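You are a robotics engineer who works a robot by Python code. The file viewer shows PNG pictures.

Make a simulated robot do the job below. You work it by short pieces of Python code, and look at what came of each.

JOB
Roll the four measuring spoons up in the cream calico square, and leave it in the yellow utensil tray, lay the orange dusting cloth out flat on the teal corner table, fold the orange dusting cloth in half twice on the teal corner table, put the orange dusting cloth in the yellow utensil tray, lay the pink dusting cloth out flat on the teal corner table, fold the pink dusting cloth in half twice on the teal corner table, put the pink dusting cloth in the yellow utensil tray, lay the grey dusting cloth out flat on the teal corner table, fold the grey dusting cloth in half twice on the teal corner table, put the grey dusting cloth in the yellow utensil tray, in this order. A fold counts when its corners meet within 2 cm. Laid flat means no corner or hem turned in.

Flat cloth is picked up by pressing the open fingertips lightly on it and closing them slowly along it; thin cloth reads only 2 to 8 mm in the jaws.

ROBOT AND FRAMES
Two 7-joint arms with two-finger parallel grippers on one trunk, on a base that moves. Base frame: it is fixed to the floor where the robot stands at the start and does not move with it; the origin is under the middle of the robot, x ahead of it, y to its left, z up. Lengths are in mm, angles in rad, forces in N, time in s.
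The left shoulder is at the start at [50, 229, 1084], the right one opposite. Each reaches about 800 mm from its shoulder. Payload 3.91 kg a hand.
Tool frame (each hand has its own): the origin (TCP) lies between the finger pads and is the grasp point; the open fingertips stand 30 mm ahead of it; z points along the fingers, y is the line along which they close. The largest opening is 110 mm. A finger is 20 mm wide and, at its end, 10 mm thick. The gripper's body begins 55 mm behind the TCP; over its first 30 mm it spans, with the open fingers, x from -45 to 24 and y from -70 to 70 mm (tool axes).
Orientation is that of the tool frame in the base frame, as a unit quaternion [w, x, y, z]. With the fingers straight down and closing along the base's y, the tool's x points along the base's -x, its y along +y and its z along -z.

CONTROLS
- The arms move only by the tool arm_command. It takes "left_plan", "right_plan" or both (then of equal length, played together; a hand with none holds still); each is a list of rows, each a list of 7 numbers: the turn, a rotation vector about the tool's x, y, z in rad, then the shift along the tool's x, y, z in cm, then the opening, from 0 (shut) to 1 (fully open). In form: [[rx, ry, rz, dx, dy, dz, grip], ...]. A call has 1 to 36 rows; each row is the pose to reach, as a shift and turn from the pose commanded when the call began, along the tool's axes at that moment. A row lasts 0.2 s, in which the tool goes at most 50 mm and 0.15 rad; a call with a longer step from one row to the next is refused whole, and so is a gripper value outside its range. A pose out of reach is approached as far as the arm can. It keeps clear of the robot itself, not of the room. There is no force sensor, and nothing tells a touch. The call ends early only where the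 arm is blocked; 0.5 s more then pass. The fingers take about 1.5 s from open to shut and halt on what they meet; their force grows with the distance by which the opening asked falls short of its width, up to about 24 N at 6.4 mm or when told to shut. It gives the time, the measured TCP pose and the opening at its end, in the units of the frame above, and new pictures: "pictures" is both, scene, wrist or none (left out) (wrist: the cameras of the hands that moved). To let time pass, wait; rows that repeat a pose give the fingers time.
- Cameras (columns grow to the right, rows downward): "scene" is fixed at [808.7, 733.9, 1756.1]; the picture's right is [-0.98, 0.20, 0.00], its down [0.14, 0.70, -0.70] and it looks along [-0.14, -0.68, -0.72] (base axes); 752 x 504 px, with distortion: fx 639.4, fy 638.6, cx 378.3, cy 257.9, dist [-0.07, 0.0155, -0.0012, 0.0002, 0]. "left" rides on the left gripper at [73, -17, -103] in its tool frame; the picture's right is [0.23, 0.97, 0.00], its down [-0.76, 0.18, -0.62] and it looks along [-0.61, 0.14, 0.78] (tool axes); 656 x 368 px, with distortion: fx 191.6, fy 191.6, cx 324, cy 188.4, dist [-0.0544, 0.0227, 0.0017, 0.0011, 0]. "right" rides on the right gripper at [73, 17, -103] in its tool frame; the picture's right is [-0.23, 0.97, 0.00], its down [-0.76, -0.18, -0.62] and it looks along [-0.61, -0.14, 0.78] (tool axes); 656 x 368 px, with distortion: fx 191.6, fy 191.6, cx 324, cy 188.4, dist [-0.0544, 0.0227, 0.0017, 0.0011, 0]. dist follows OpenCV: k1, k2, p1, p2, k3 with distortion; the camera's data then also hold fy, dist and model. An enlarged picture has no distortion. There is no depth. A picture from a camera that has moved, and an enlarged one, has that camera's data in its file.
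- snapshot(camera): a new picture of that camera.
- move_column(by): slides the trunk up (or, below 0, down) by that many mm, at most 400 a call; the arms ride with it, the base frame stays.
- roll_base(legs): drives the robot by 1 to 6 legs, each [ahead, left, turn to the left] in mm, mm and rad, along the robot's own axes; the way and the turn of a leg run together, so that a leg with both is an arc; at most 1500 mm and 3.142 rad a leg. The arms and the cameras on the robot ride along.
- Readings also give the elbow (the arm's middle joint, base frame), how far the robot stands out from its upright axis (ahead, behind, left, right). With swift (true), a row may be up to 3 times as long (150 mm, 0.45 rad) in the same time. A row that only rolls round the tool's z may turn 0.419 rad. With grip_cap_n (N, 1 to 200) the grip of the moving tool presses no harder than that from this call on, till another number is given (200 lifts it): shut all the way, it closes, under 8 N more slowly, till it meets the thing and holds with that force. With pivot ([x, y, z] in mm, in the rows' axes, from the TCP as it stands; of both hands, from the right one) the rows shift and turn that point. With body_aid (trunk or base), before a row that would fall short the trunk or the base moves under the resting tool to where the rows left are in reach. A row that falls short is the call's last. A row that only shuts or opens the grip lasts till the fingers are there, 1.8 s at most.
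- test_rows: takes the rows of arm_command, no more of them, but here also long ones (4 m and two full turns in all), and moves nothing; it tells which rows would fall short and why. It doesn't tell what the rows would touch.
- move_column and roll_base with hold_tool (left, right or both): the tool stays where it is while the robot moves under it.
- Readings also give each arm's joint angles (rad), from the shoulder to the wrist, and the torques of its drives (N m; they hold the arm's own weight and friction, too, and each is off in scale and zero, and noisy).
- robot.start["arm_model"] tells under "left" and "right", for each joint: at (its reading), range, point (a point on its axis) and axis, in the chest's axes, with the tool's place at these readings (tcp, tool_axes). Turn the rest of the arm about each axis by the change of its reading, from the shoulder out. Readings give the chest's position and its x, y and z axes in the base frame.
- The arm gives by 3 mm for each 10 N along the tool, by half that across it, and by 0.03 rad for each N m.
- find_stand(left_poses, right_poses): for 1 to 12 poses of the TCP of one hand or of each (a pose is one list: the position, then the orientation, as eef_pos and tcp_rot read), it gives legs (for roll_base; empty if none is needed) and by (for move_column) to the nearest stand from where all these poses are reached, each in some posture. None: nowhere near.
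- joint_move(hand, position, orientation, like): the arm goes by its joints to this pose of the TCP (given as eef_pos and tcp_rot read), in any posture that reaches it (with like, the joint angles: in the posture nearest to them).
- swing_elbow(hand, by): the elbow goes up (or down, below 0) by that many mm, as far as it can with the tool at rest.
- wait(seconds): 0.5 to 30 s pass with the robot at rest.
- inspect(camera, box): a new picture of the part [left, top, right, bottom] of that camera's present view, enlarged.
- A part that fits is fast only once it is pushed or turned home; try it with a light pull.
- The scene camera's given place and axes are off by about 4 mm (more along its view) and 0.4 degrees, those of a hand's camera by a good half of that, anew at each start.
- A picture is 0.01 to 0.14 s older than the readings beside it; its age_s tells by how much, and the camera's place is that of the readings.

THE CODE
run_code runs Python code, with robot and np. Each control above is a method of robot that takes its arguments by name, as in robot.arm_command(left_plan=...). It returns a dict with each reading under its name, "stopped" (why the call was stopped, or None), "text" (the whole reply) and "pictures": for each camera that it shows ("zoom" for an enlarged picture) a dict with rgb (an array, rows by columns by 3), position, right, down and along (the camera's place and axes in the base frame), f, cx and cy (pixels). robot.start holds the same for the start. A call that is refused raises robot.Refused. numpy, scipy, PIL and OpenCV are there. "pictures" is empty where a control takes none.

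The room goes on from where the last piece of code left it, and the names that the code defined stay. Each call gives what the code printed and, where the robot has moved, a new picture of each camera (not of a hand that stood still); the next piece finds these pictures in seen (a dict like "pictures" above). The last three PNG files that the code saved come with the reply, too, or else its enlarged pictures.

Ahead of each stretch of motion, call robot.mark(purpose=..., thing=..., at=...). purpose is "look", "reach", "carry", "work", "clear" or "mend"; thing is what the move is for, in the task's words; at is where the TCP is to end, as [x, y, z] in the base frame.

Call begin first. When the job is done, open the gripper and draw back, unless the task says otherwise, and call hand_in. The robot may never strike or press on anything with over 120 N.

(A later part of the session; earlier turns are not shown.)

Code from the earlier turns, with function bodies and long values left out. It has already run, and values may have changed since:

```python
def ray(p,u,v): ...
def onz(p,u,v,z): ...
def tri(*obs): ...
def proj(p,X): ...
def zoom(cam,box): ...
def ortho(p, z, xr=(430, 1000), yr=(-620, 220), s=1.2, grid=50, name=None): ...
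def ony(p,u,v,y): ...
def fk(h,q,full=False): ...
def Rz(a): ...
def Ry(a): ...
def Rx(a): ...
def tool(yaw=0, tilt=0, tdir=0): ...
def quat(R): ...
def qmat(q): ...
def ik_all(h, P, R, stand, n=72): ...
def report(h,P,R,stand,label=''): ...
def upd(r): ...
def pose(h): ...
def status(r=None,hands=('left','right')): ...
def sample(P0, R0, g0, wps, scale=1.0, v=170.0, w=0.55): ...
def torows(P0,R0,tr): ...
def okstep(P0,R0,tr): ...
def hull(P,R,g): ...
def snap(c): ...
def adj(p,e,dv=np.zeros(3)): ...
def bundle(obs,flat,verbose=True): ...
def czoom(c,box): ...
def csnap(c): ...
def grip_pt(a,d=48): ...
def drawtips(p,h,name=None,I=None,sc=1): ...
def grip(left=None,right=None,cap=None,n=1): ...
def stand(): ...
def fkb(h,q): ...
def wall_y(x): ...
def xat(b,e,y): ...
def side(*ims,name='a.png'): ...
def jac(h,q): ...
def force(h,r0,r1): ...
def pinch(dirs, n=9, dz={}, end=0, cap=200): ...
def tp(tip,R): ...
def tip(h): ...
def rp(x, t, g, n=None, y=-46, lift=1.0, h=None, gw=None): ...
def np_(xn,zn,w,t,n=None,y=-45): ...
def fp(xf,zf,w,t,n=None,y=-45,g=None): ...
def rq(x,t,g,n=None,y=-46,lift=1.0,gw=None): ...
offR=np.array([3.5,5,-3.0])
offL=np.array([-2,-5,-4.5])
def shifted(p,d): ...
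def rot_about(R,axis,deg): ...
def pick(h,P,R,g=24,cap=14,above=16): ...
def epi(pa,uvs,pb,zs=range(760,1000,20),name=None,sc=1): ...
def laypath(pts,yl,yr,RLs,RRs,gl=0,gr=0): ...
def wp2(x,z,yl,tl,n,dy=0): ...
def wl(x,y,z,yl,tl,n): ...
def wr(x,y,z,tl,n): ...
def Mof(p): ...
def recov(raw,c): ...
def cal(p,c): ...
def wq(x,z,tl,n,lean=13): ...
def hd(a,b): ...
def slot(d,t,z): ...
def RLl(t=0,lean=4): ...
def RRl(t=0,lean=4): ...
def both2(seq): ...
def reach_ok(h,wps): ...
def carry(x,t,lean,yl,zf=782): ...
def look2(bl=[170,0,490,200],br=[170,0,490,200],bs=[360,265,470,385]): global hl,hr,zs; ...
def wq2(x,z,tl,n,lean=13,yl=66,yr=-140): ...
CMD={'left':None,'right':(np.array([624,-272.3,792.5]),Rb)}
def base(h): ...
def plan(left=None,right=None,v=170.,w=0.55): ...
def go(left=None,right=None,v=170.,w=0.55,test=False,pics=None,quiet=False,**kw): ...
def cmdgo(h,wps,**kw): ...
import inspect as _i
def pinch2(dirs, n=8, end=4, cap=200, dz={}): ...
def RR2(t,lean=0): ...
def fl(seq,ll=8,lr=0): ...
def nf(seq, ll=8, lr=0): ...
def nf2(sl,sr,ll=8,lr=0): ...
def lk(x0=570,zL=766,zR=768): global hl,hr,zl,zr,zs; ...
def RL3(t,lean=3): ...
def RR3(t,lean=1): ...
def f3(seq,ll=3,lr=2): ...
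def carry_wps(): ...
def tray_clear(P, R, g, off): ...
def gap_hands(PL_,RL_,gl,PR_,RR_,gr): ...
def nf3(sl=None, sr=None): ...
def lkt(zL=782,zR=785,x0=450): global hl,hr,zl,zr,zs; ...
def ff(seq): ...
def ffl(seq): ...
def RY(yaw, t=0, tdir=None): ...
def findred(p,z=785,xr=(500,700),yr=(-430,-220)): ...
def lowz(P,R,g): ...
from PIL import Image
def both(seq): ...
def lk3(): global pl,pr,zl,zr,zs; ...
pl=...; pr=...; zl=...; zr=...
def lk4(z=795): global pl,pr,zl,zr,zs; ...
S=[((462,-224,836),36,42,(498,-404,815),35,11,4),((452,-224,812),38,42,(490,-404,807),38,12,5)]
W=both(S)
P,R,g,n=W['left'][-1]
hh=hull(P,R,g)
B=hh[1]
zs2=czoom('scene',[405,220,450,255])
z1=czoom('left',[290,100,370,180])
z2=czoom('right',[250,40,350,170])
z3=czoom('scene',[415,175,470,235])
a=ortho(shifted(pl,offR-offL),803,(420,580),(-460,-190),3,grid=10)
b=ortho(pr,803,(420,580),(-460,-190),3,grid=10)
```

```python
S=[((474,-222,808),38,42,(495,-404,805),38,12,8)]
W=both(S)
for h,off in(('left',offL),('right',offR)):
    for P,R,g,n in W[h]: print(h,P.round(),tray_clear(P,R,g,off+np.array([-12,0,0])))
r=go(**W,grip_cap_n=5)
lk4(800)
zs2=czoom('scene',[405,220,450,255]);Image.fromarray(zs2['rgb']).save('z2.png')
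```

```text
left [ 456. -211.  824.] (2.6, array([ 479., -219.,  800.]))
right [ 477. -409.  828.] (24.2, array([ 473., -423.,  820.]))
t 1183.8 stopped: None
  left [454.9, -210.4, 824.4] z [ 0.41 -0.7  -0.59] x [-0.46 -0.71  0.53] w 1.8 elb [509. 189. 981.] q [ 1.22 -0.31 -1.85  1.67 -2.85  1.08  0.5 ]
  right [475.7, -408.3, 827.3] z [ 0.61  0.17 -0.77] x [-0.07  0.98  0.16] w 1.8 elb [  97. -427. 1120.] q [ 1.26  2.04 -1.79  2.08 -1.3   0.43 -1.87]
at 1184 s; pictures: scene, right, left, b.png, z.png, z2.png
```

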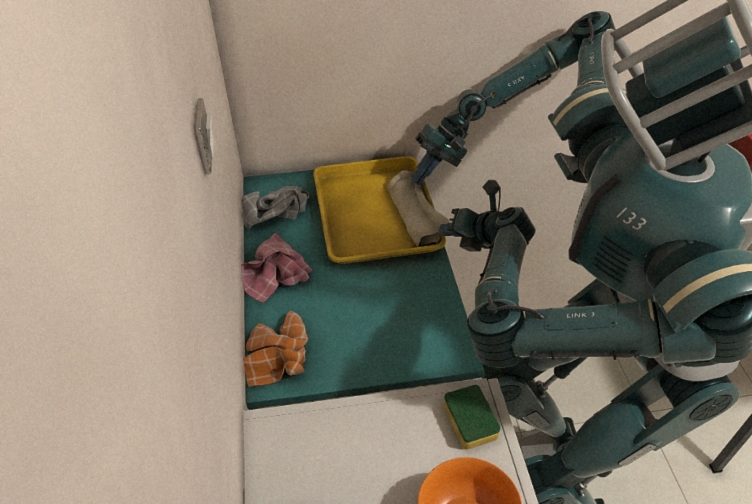

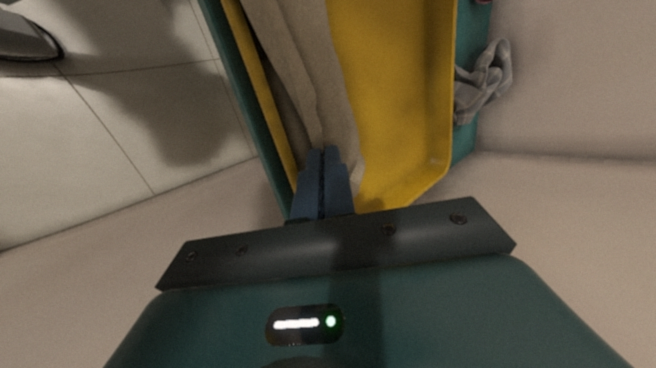

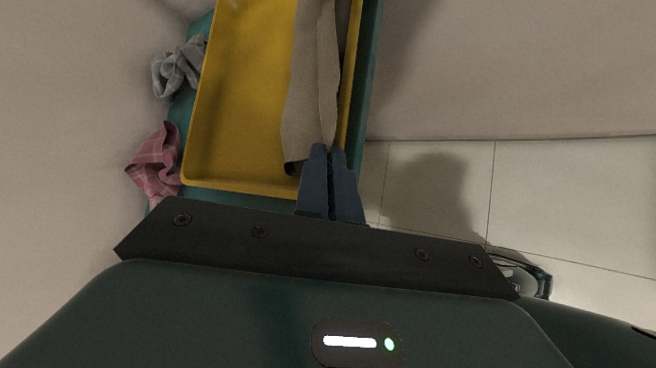

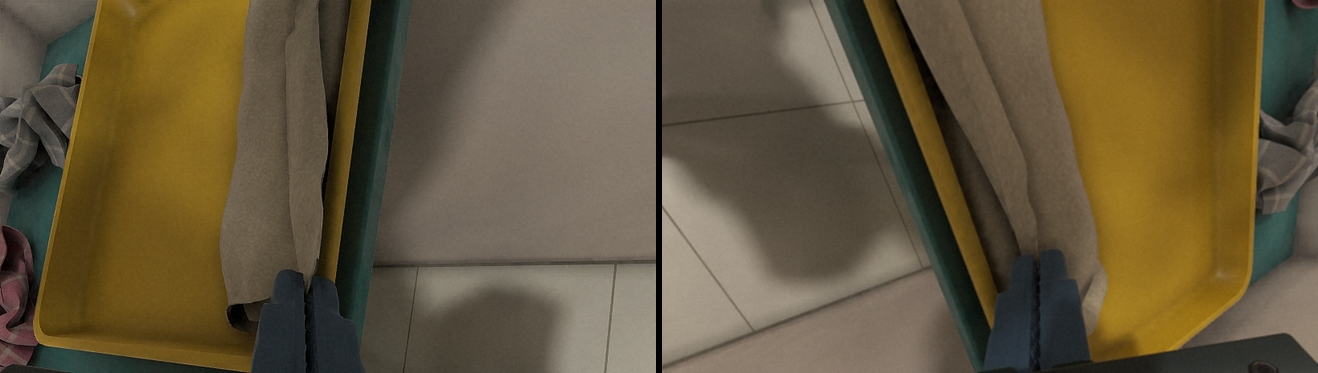

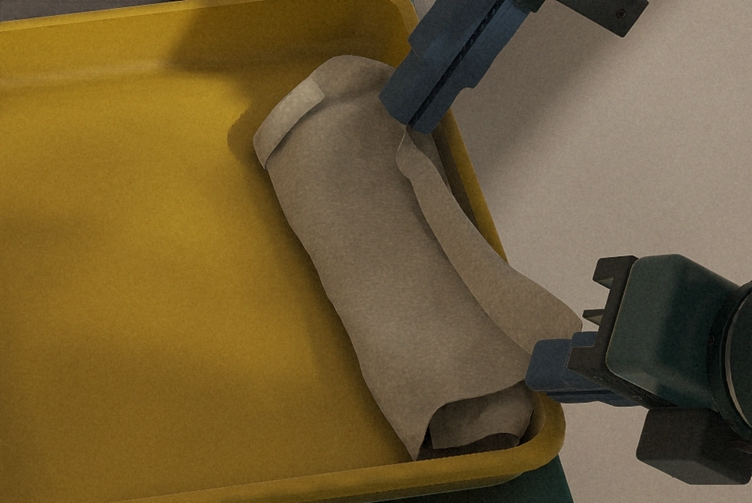

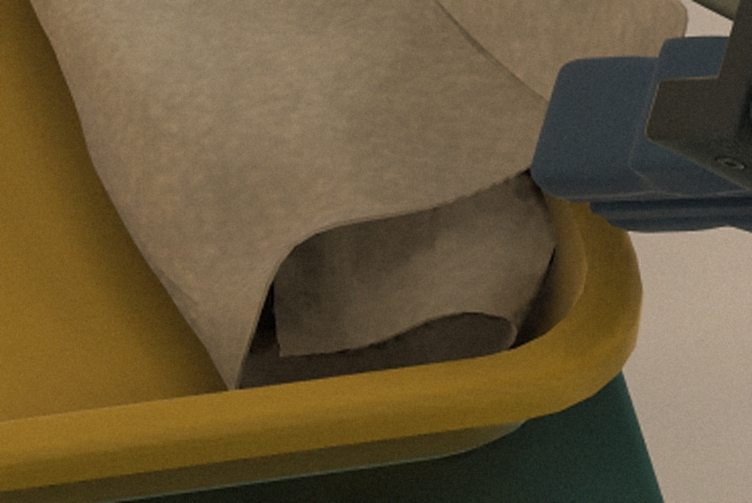

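```python
robot.mark(purpose='clear',thing='cream calico square',at=[455,-412,850])
oL=offR-offL
W=nf3(sl=[(np.array([471,-222,811.])-oL,40,42,14,4),(np.array([456,-217,826.])-oL,40,42,18,4)],sr=[(np.array([493,-404,807.]),40,12,14,4),(np.array([476,-407,824.]),40,12,18,4)])
if go(**W,test=True):
    r=go(**W,grip_cap_n=200)
    lk4(797)
    zs2=czoom('scene',[405,220,450,255]);Image.fromarray(zs2['rgb']).save('z2.png')
```

```text
left rows 8 min tip z 795 body z 790 max x 508 y -240..-81
right rows 8 min tip z 797 body z 820 max x 512 y -482..-333
every row is in reach
t 1185.8 stopped: None
  left [442.9, -206.1, 848.1] z [ 0.43 -0.7  -0.57] x [-0.47 -0.71  0.52] w 17.5 elb [512. 184. 994.] q [ 1.26 -0.32 -1.83  1.74 -2.84  1.17  0.52]
  right [463.0, -411.0, 852.3] z [ 0.64  0.17 -0.75] x [-0.08  0.98  0.16] w 18.4 elb [  71. -413. 1122.] q [ 1.3   2.13 -1.75  2.12 -1.23  0.48 -1.95]
at 1186 s; pictures: scene, right, left, b.png, z.png, z2.png
```

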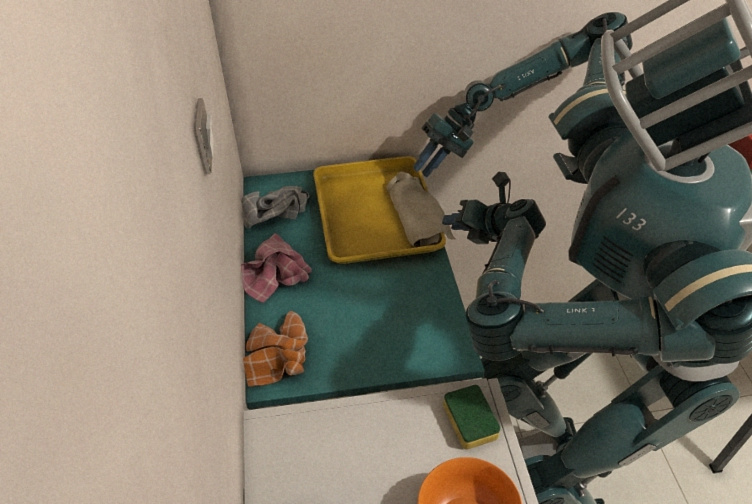

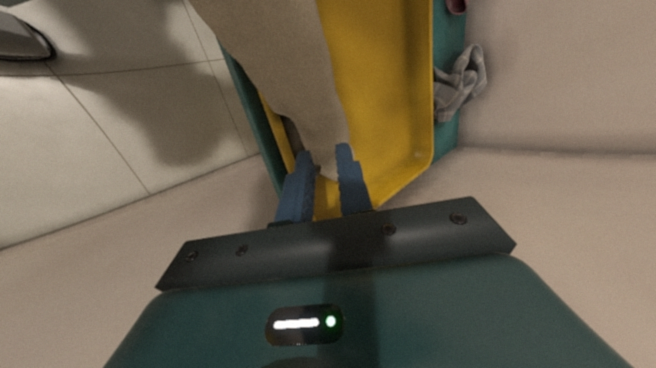

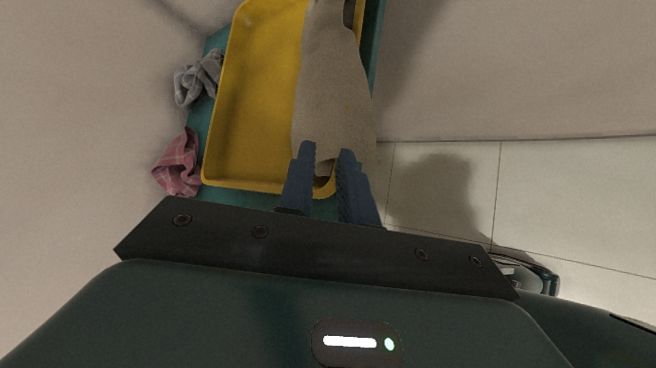

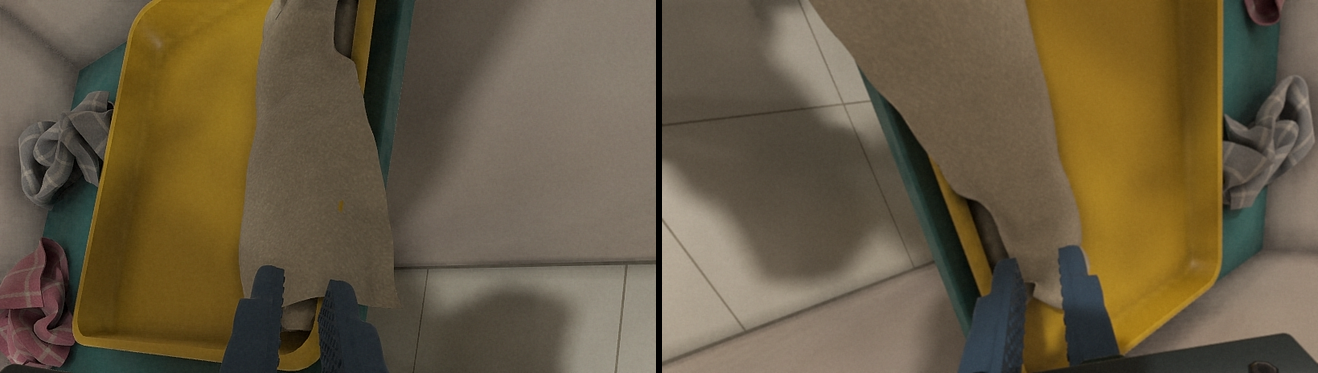

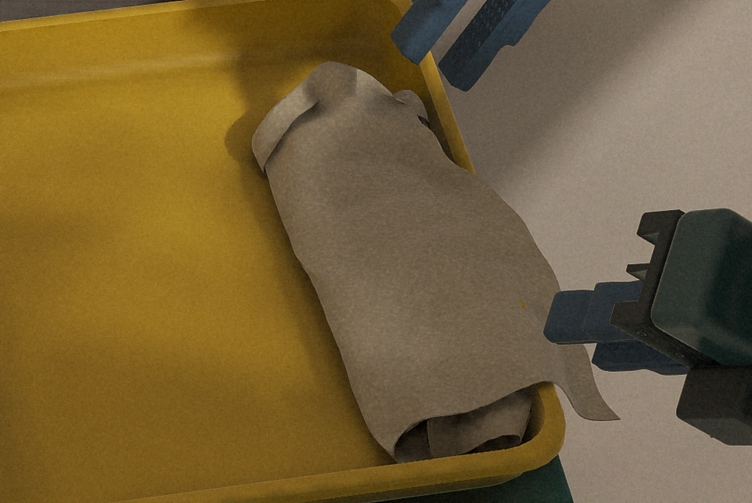

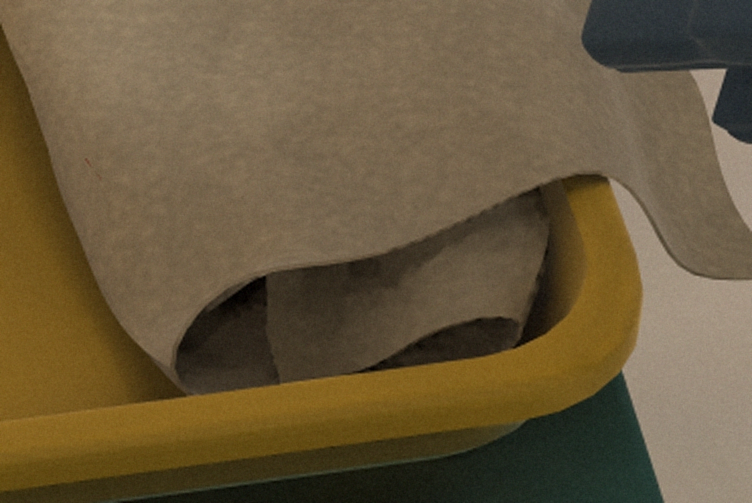

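```python
ps=csnap('scene')
a=ortho(shifted(pl,offR-offL),793,(410,580),(-460,-190),3,grid=10)
b=ortho(pr,793,(410,580),(-460,-190),3,grid=10)
side(a,b,name='a.png')
zs=czoom('scene',[380,165,460,255])
c=ortho(shifted(zs,offR),793,(410,580),(-470,-190),3,grid=10);d=ortho(shifted(zs,offR),772,(410,580),(-470,-190),3,grid=10)
side(c,d,name='c.png')
zs2=czoom('scene',[382,165,427,200]);Image.fromarray(zs2['rgb']).save('z2.png')
```

```text
at 1186 s; pictures: a.png, c.png, z2.png
```

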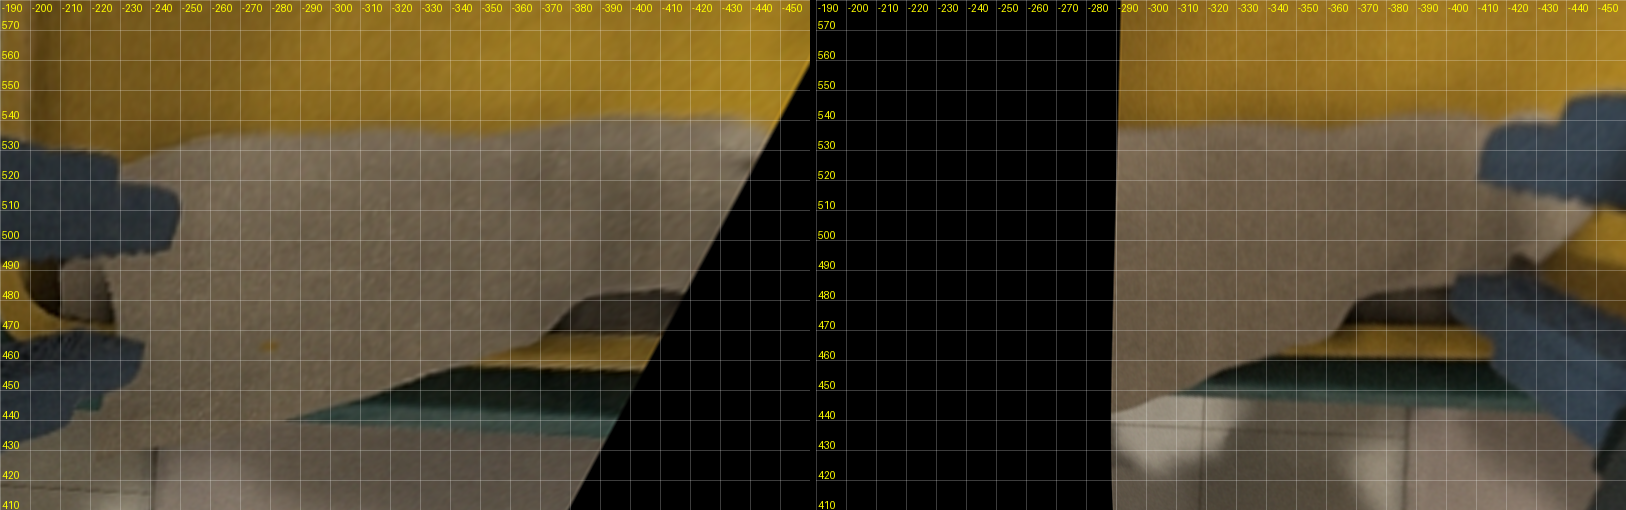

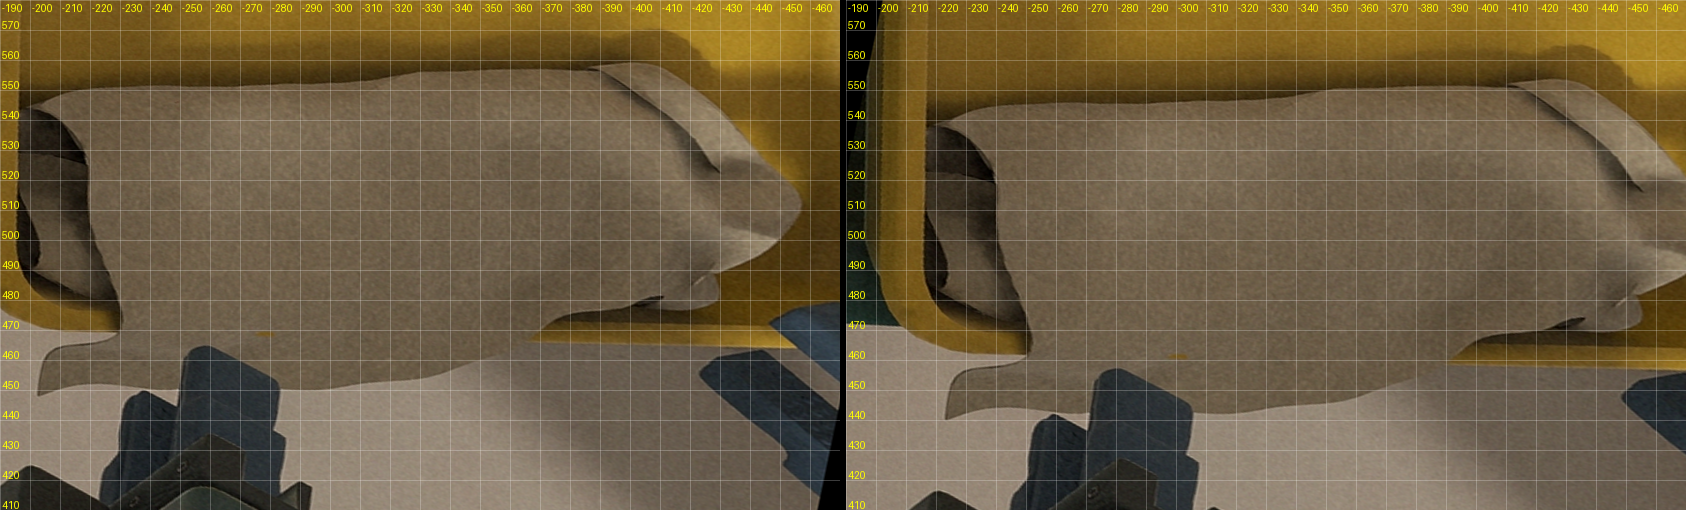

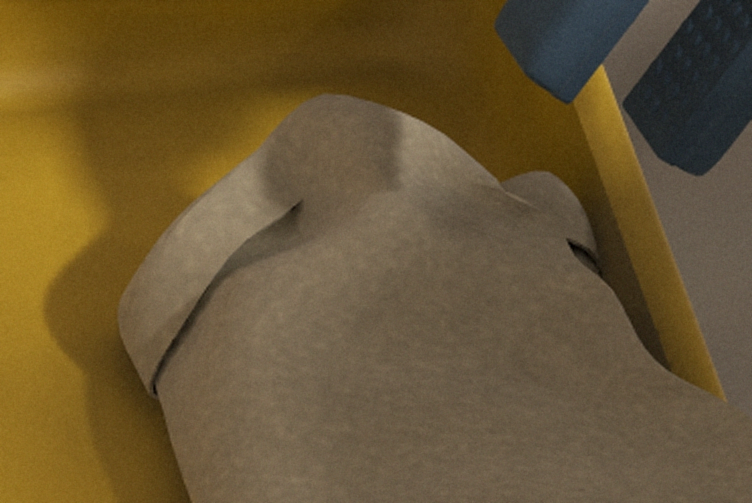

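```python
A=RLl(32,42)
Lw=[(tp(np.array([452,-140,885.]),A),A,20,9)]
W=nf3(sr=[(np.array([478,-365,835.]),28,10,50,4),(np.array([488,-302,808.]),18,6,85,7)])
W['left']=Lw
for P,R,g,n in W['right']: print(P.round(),tray_clear(P,R,g,offR+np.array([-12,0,0])),gap_hands(Lw[0][0]+oL,A,20,P,R,g))
for p in [(490,796),(492,790),(504,788)]:
    P,R,g,n=nf3(sr=[(np.array([p[0],-302,p[1]*1.]),18,6,85,7)])['right'][0]
    print(p,tray_clear(P,R,g,offR+np.array([-12,0,0])),lowz(P,R,g))
ok=go(**W,test=True)
```

```text
[ 486. -371.  873.] (40.3, array([ 478., -379.,  832.])) (166.7, array([ 470., -138.,  903.]), array([ 437., -290.,  963.]))
[ 519. -307.  850.] (24.8, array([ 487., -316.,  807.])) (92.7, array([ 470., -138.,  903.]), array([ 488., -220.,  943.]))
(490, 796) (16.4, array([ 489., -316.,  795.])) 791.9145664496496
(492, 790) (14.0, array([ 491., -316.,  789.])) 785.9145664496496
(504, 788) (16.9, array([ 503., -316.,  787.])) 783.9145664496496
left rows 11 min tip z 816 body z 815 max x 499 y -230..6
right rows 11 min tip z 804 body z 849 max x 578 y -475..-221
every row is in reach
at 1186 s; pictures: scene
```

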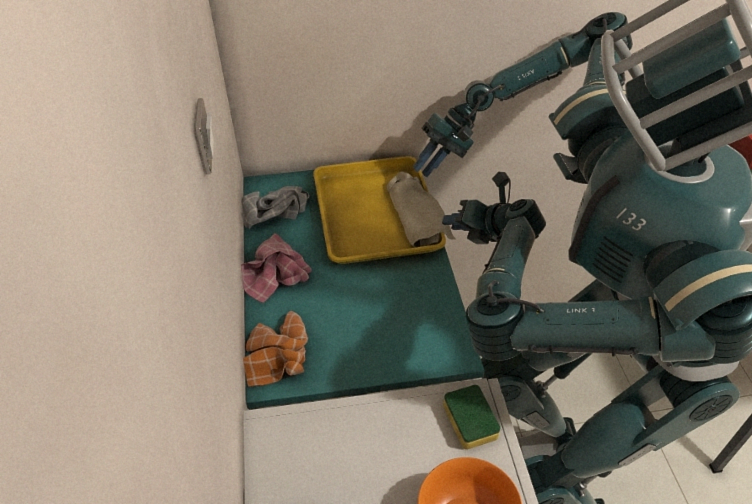

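```python
robot.mark(purpose='reach',thing='rolled cream calico square',at=[519,-307,850])
r=go(**W)
def lk5():
    global pl,pr,zs,zl,zr
    pl=csnap('left');pr=csnap('right')
    zl=czoom('left',[280,20,400,130]);zr=czoom('right',[150,60,430,260]);side(zl['rgb'],zr['rgb'],name='b.png')
    zs=czoom('scene',[380,165,460,255]);Image.fromarray(zs['rgb']).save('z.png')
lk5()
```

```text
t 1188.6 stopped: None
  left [440.8, -118.2, 904.2] z [ 0.35 -0.69 -0.63] x [-0.4  -0.72  0.57] w 20.5 elb [ 543.  261. 1018.] q [ 1.35 -0.06 -1.67  2.13 -2.63  1.26  0.51]
  right [518.8, -306.2, 849.2] z [ 0.31  0.09 -0.95] x [0.03 0.99 0.1 ] w 84.9 elb [ 199. -455. 1100.] q [ 1.04  1.69 -1.29  2.25 -1.78  1.02 -0.95]
at 1189 s; pictures: scene, right, left, b.png, z.png
```

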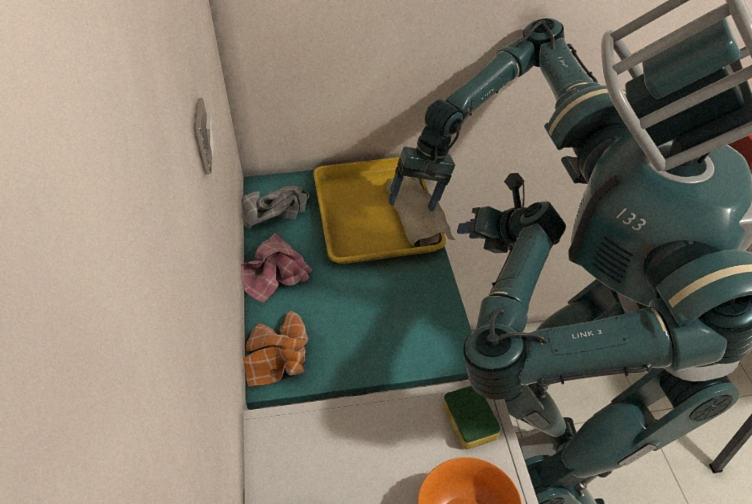

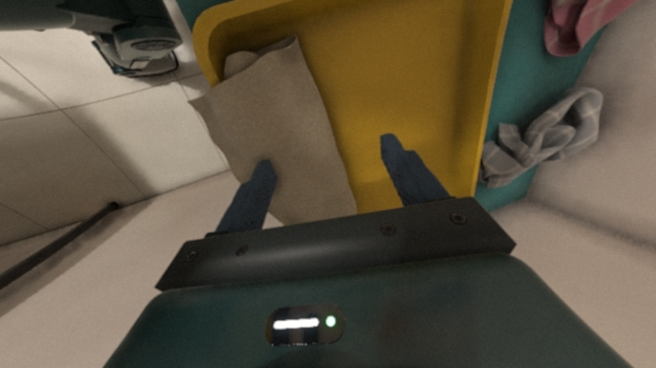

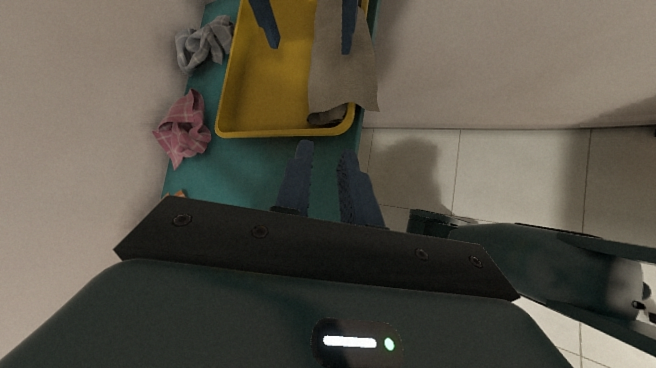

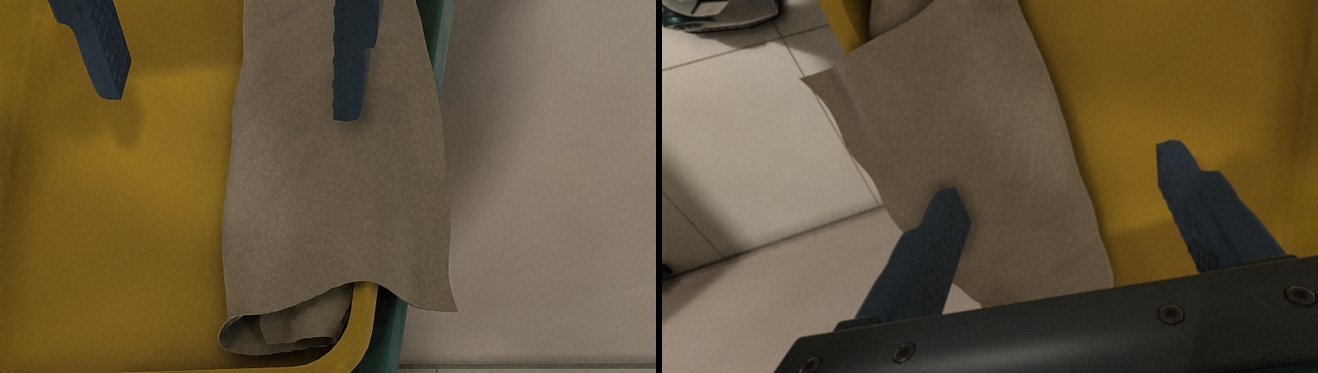

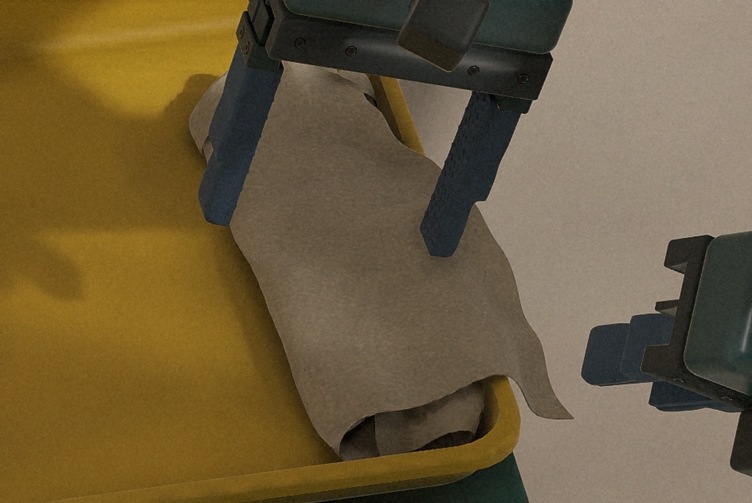

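```python
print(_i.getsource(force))
robot.mark(purpose='work',thing='roll the cream calico square up',at=[545,-306,828])
f0=force('right') if 'h' in str(_i.signature(force)) else None
print(f0)
W=nf3(sr=[(np.array([490,-302,797.]),18,6,85,3),(np.array([493,-302,790.]),18,6,85,3)])
r=go(**W)
print(force('right'))
lk5()
```

```text
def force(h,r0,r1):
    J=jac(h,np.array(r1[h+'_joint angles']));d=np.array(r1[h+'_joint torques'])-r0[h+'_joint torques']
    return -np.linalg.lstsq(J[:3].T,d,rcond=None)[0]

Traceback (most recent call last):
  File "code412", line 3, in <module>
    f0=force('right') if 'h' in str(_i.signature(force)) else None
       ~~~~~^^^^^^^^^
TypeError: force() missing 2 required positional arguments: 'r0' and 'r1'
at 1189 s; pictures: none, as the robot has not moved
```

```python
robot.mark(purpose='work',thing='roll the cream calico square up',at=[545,-306,828])
r0=r
W=nf3(sr=[(np.array([490,-302,797.]),18,6,85,3),(np.array([493,-302,790.]),18,6,85,3)])
r=go(**W)
print(force('right',r0,r).round(1))
lk5()
```

```text
t 1190.3 stopped: None
  right [523.4, -306.7, 831.6] z [ 0.31  0.09 -0.95] x [0.03 0.99 0.1 ] w 84.6 elb [ 207. -456. 1095.] q [ 1.01  1.66 -1.32  2.22 -1.83  0.98 -0.94]
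[ 0.4 -0.5  1. ]
at 1190 s; pictures: scene, right, b.png, z.png
```

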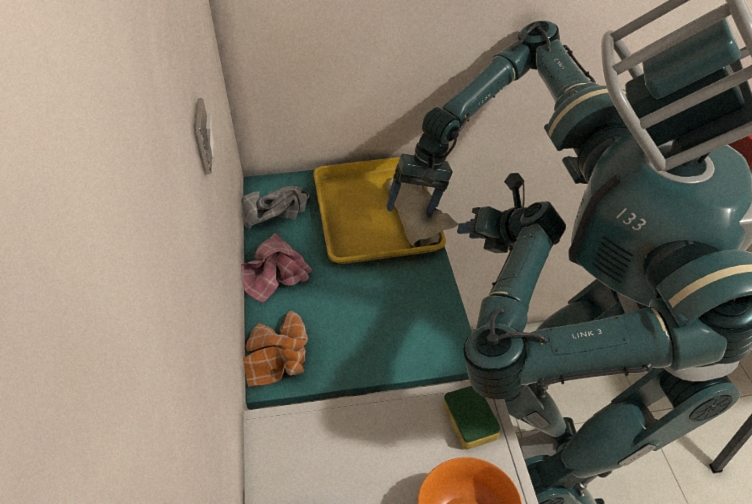

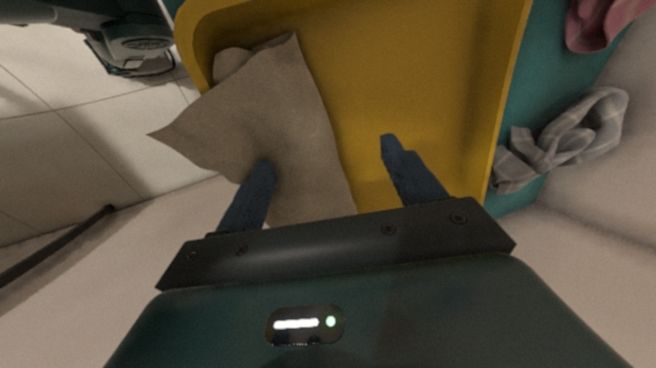

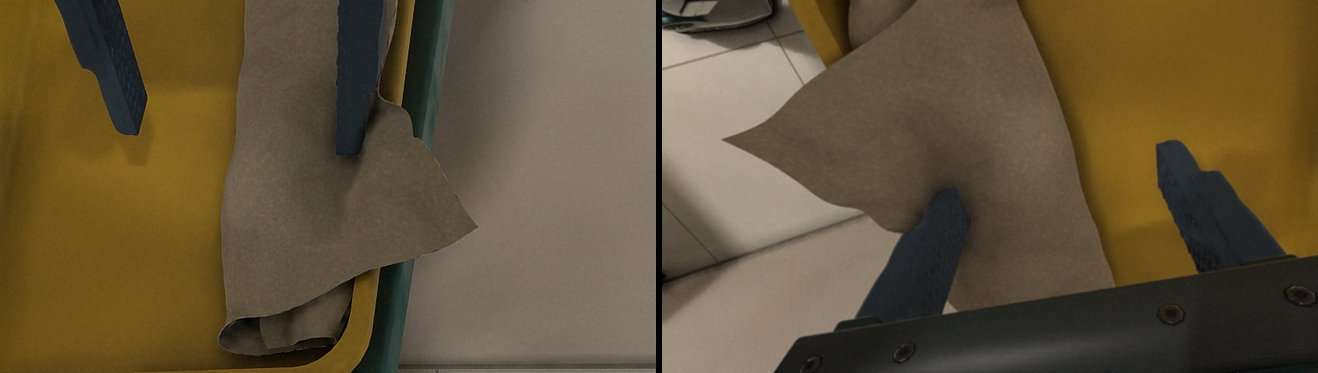

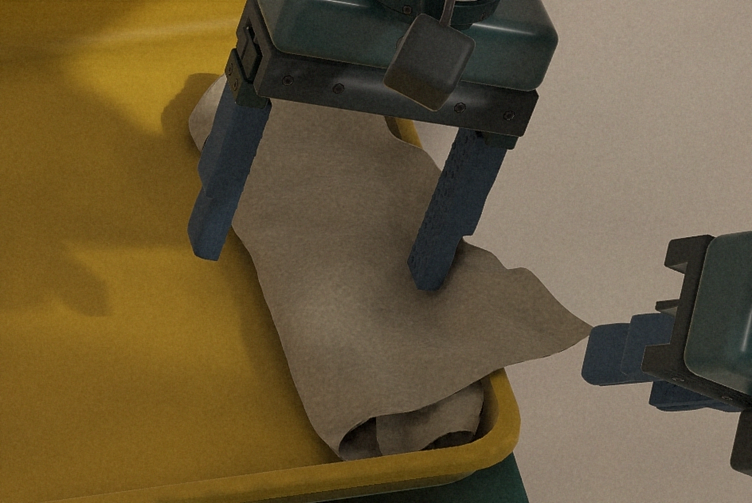

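```python
W=nf3(sr=[(np.array([507,-302,788.]),18,6,85,6)])
r=go(**W)
print(force('right',r0,r).round(1))
lk5()
```

```text
t 1191.9 stopped: None
  right [537.4, -306.2, 828.9] z [ 0.31  0.09 -0.95] x [0.03 0.99 0.1 ] w 84.9 elb [ 220. -456. 1087.] q [ 1.01  1.61 -1.31  2.18 -1.83  1.   -0.94]
[-0.3 -0.6 -3.3]
at 1193 s; pictures: scene, right, b.png, z.png
```

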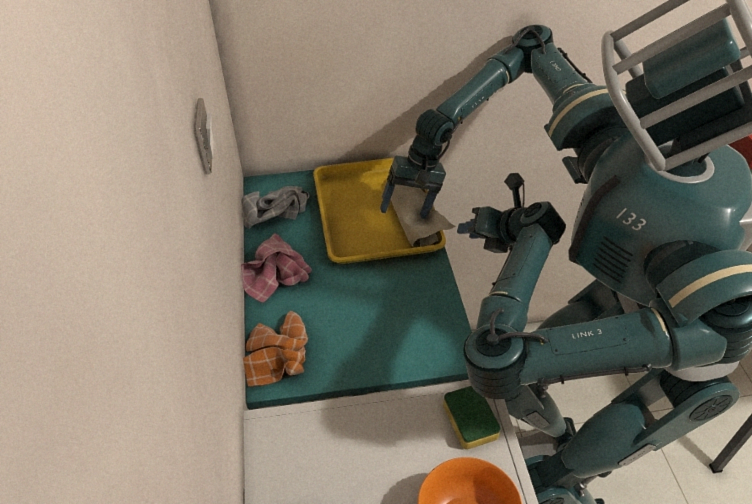

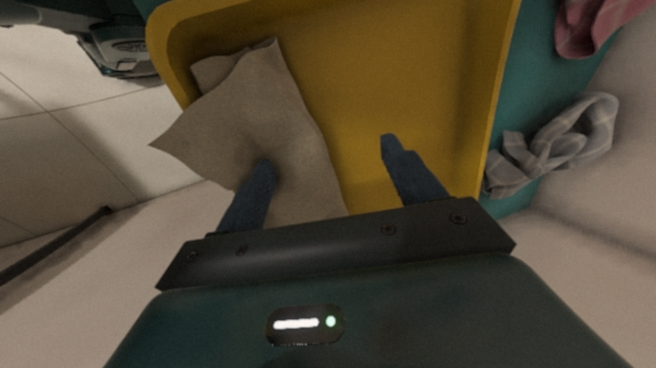

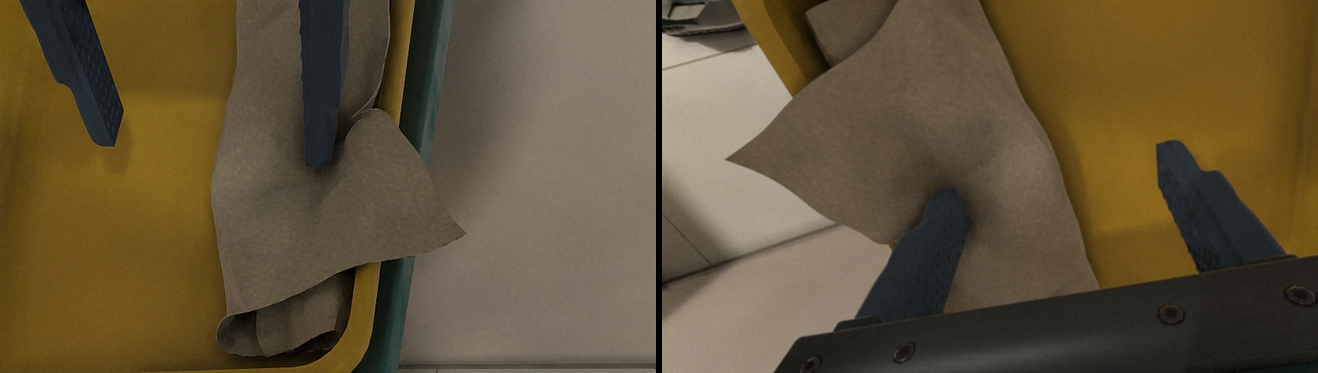

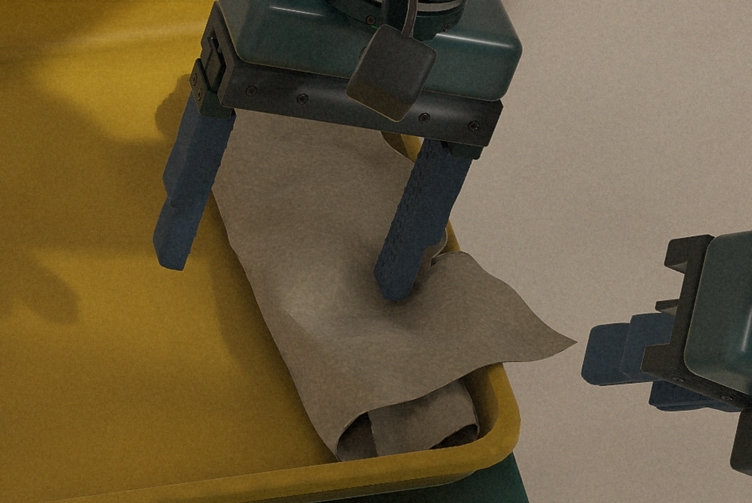

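```python
z1=czoom('left',[305,20,385,75]);z2=czoom('left',[300,85,370,135]);side(z1['rgb'],z2['rgb'],name='b.png')
a=ortho(shifted(czoom('left',[280,0,400,140]),oL),785,(430,580),(-400,-190),3.5,grid=10)
b=ortho(shifted(zs,offR),785,(430,580),(-400,-190),3.5,grid=10)
side(a,b,name='a.png')
```

```text
at 1197 s; pictures: b.png, a.png
```

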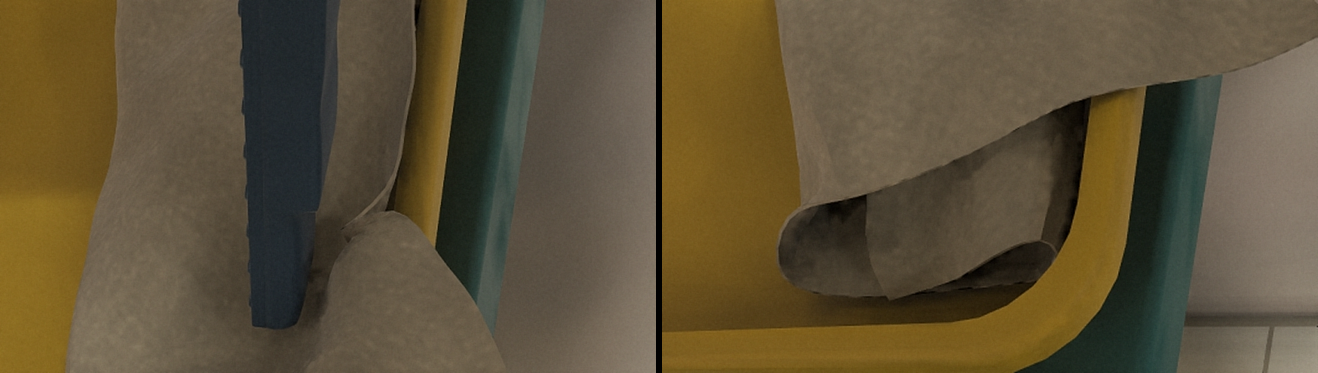

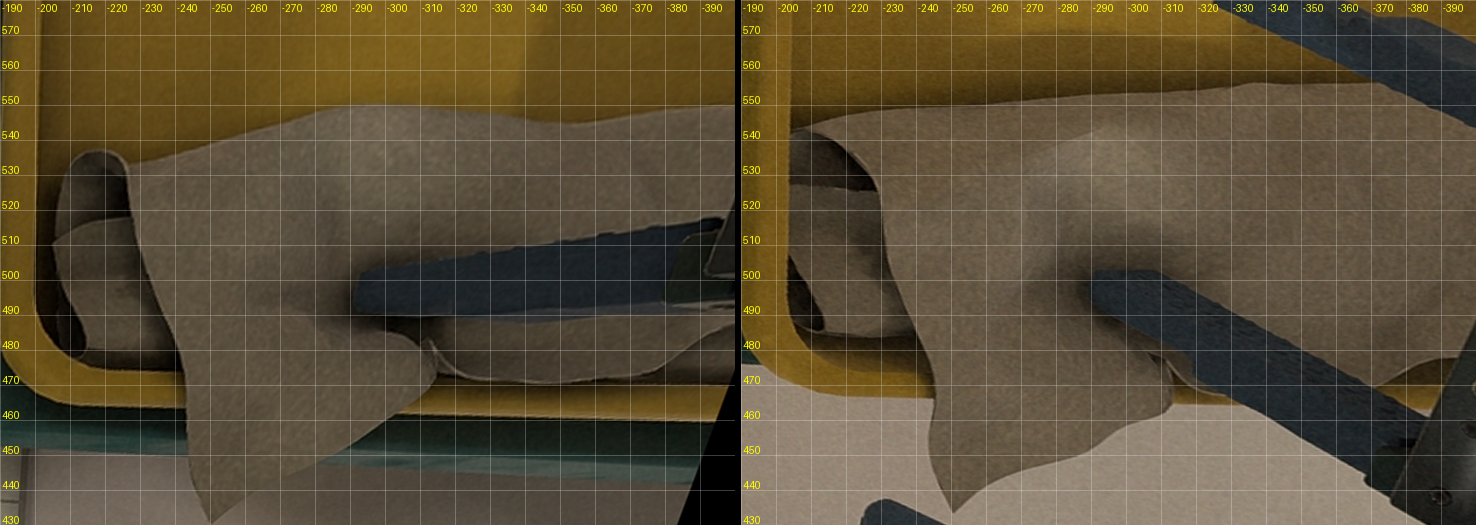

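```python
W=nf3(sr=[(np.array([492,-302,788.]),18,6,85,6),(np.array([493,-302,784.]),18,6,85,3)])
r=go(**W);r1=r
print(force('right',r0,r).round(1))
W=nf3(sr=[(np.array([494.5,-302,781.]),18,6,85,3)])
r=go(**W)
print(force('right',r1,r).round(1), (pose('right')[0]-CMD['right'][0]).round(1))
lk5()
```

```text
t 1202.5 stopped: None
  right [523.5, -306.1, 826.2] z [ 0.31  0.09 -0.95] x [0.03 0.99 0.1 ] w 84.4 elb [ 209. -456. 1094.] q [ 0.99  1.66 -1.32  2.22 -1.84  0.97 -0.93]
[ 1.2 -0.4  2.1]
t 1203.7 stopped: None
  right [525.1, -306.3, 823.0] z [ 0.31  0.09 -0.95] x [0.03 0.99 0.1 ] w 84.4 elb [ 212. -456. 1092.] q [ 0.99  1.65 -1.32  2.21 -1.85  0.96 -0.93]
[ 0.4 -0.3  0.5] [-0.4  0.6  0.5]
at 1204 s; pictures: scene, right, b.png, z.png
```

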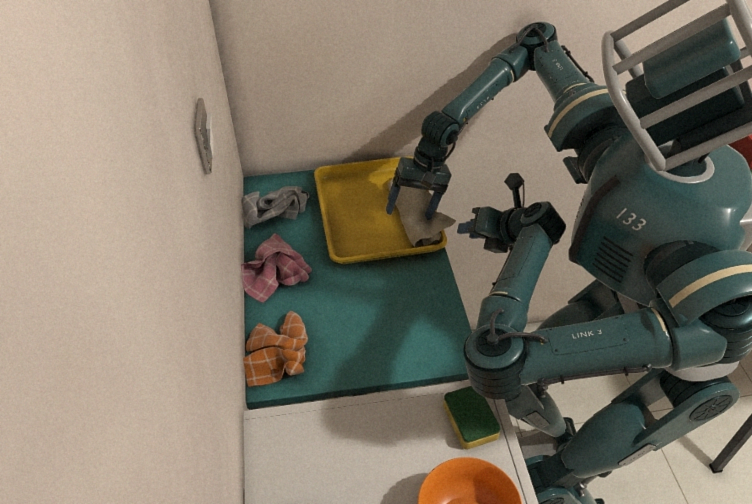

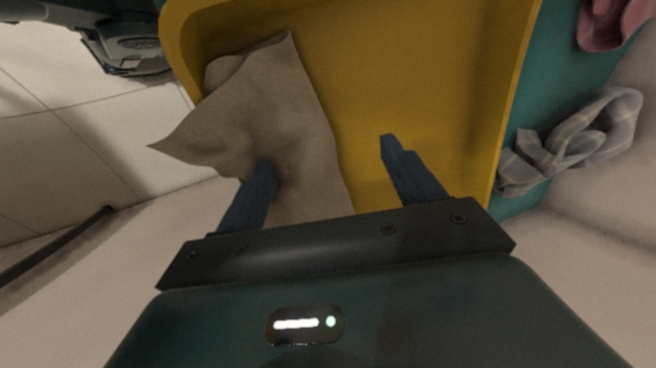

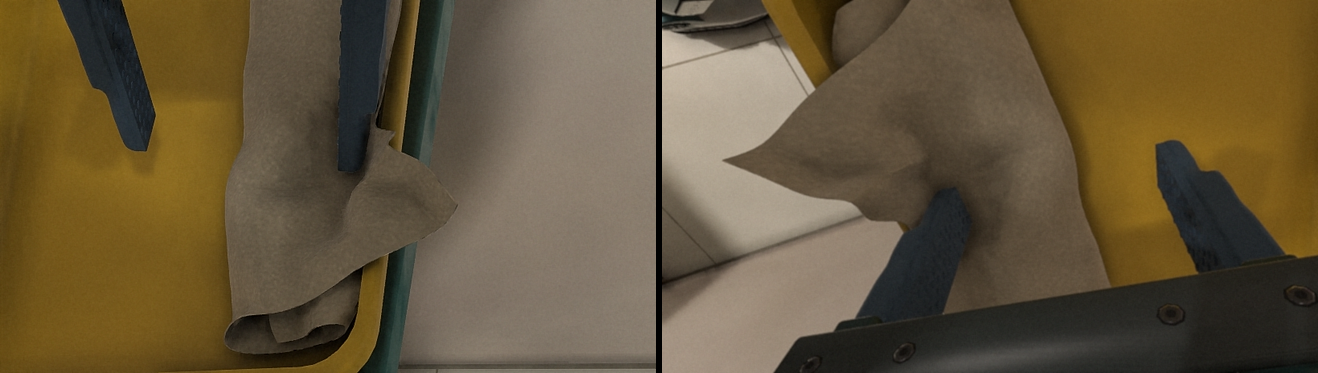

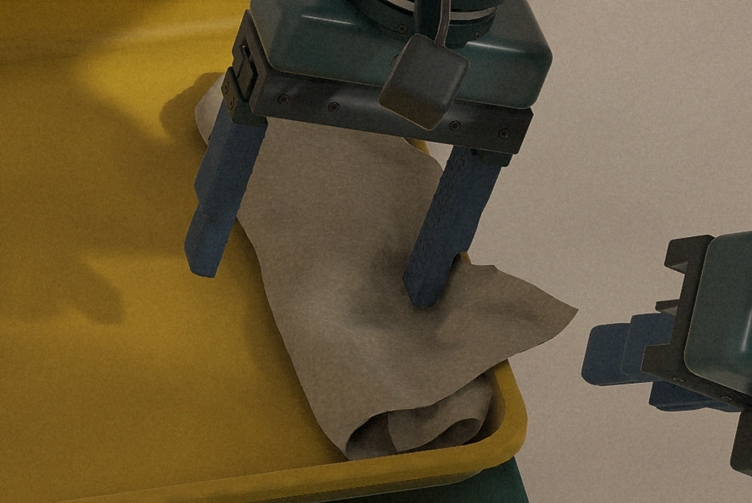

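```python
r2=r
W=nf3(sr=[(np.array([496.5,-302,778.]),18,6,85,3)])
r=go(**W,quiet=True);f=force('right',r2,r);print(f.round(1), (pose('right')[0]-CMD['right'][0]).round(1))
if f[2]<2.5:
    W=nf3(sr=[(np.array([499,-302,775.5]),16,5,85,3)])
    print(lowz(*W['right'][0][:3]))
    r=go(**W);print(force('right',r2,r).round(1), (pose('right')[0]-CMD['right'][0]).round(1))
lk5()
```

```text
[-0.2  0.1 -3. ] [-0.7  1.1 -0.4]
771.9047892272588
t 1205.4 stopped: None
  right [530.5, -305.9, 816.1] z [ 0.28  0.07 -0.96] x [0.03 1.   0.09] w 84.9 elb [ 224. -456. 1084.] q [ 0.99  1.6  -1.32  2.17 -1.85  1.01 -0.92]
[-1.6  0.2 -3.1] [-0.9  0.6  0.2]
at 1207 s; pictures: scene, right, b.png, z.png
```

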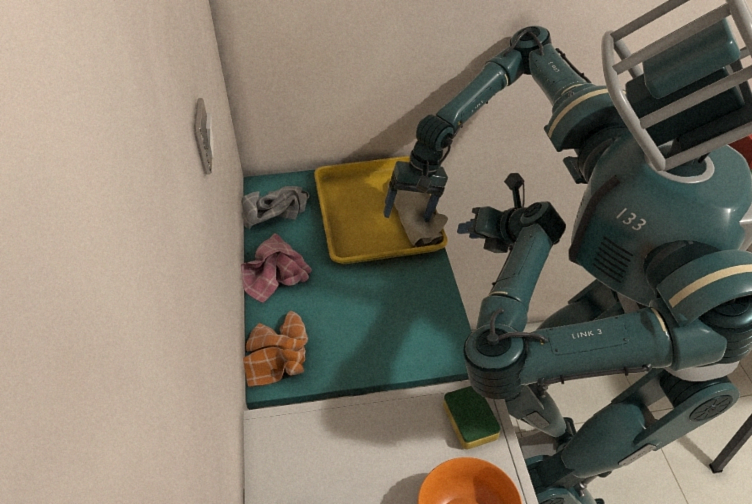

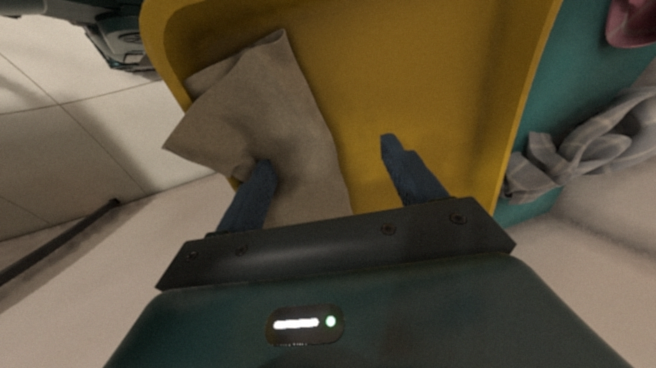

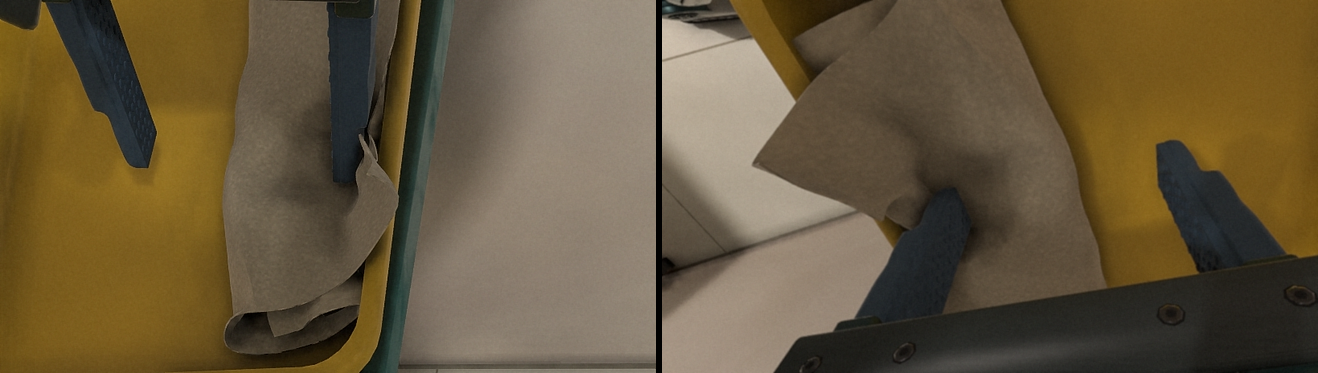

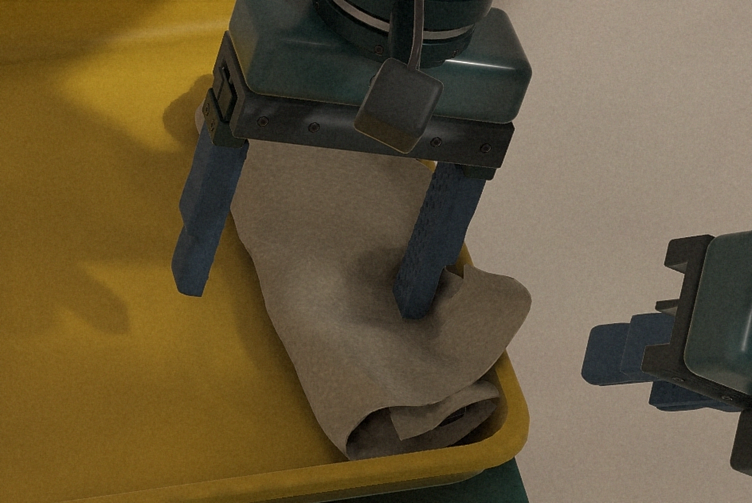

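```python
r3=r
W=nf3(sr=[(np.array([517,-302,775.]),12,5,85,8)])
print(lowz(*W['right'][0][:3]))
r=go(**W);print(force('right',r3,r).round(1), (pose('right')[0]-CMD['right'][0]).round(1))
lk5()
```

```text
772.0677049132639
t 1211.7 stopped: None
  right [551.7, -305.8, 812.8] z [ 0.21  0.08 -0.97] x [0.04 1.   0.09] w 84.9 elb [ 252. -455. 1067.] q [ 1.01  1.49 -1.28  2.06 -1.79  1.13 -0.96]
[-0.5 -0.4 -5.1] [-0.5  0.8 -0.3]
at 1212 s; pictures: scene, right, b.png, z.png
```

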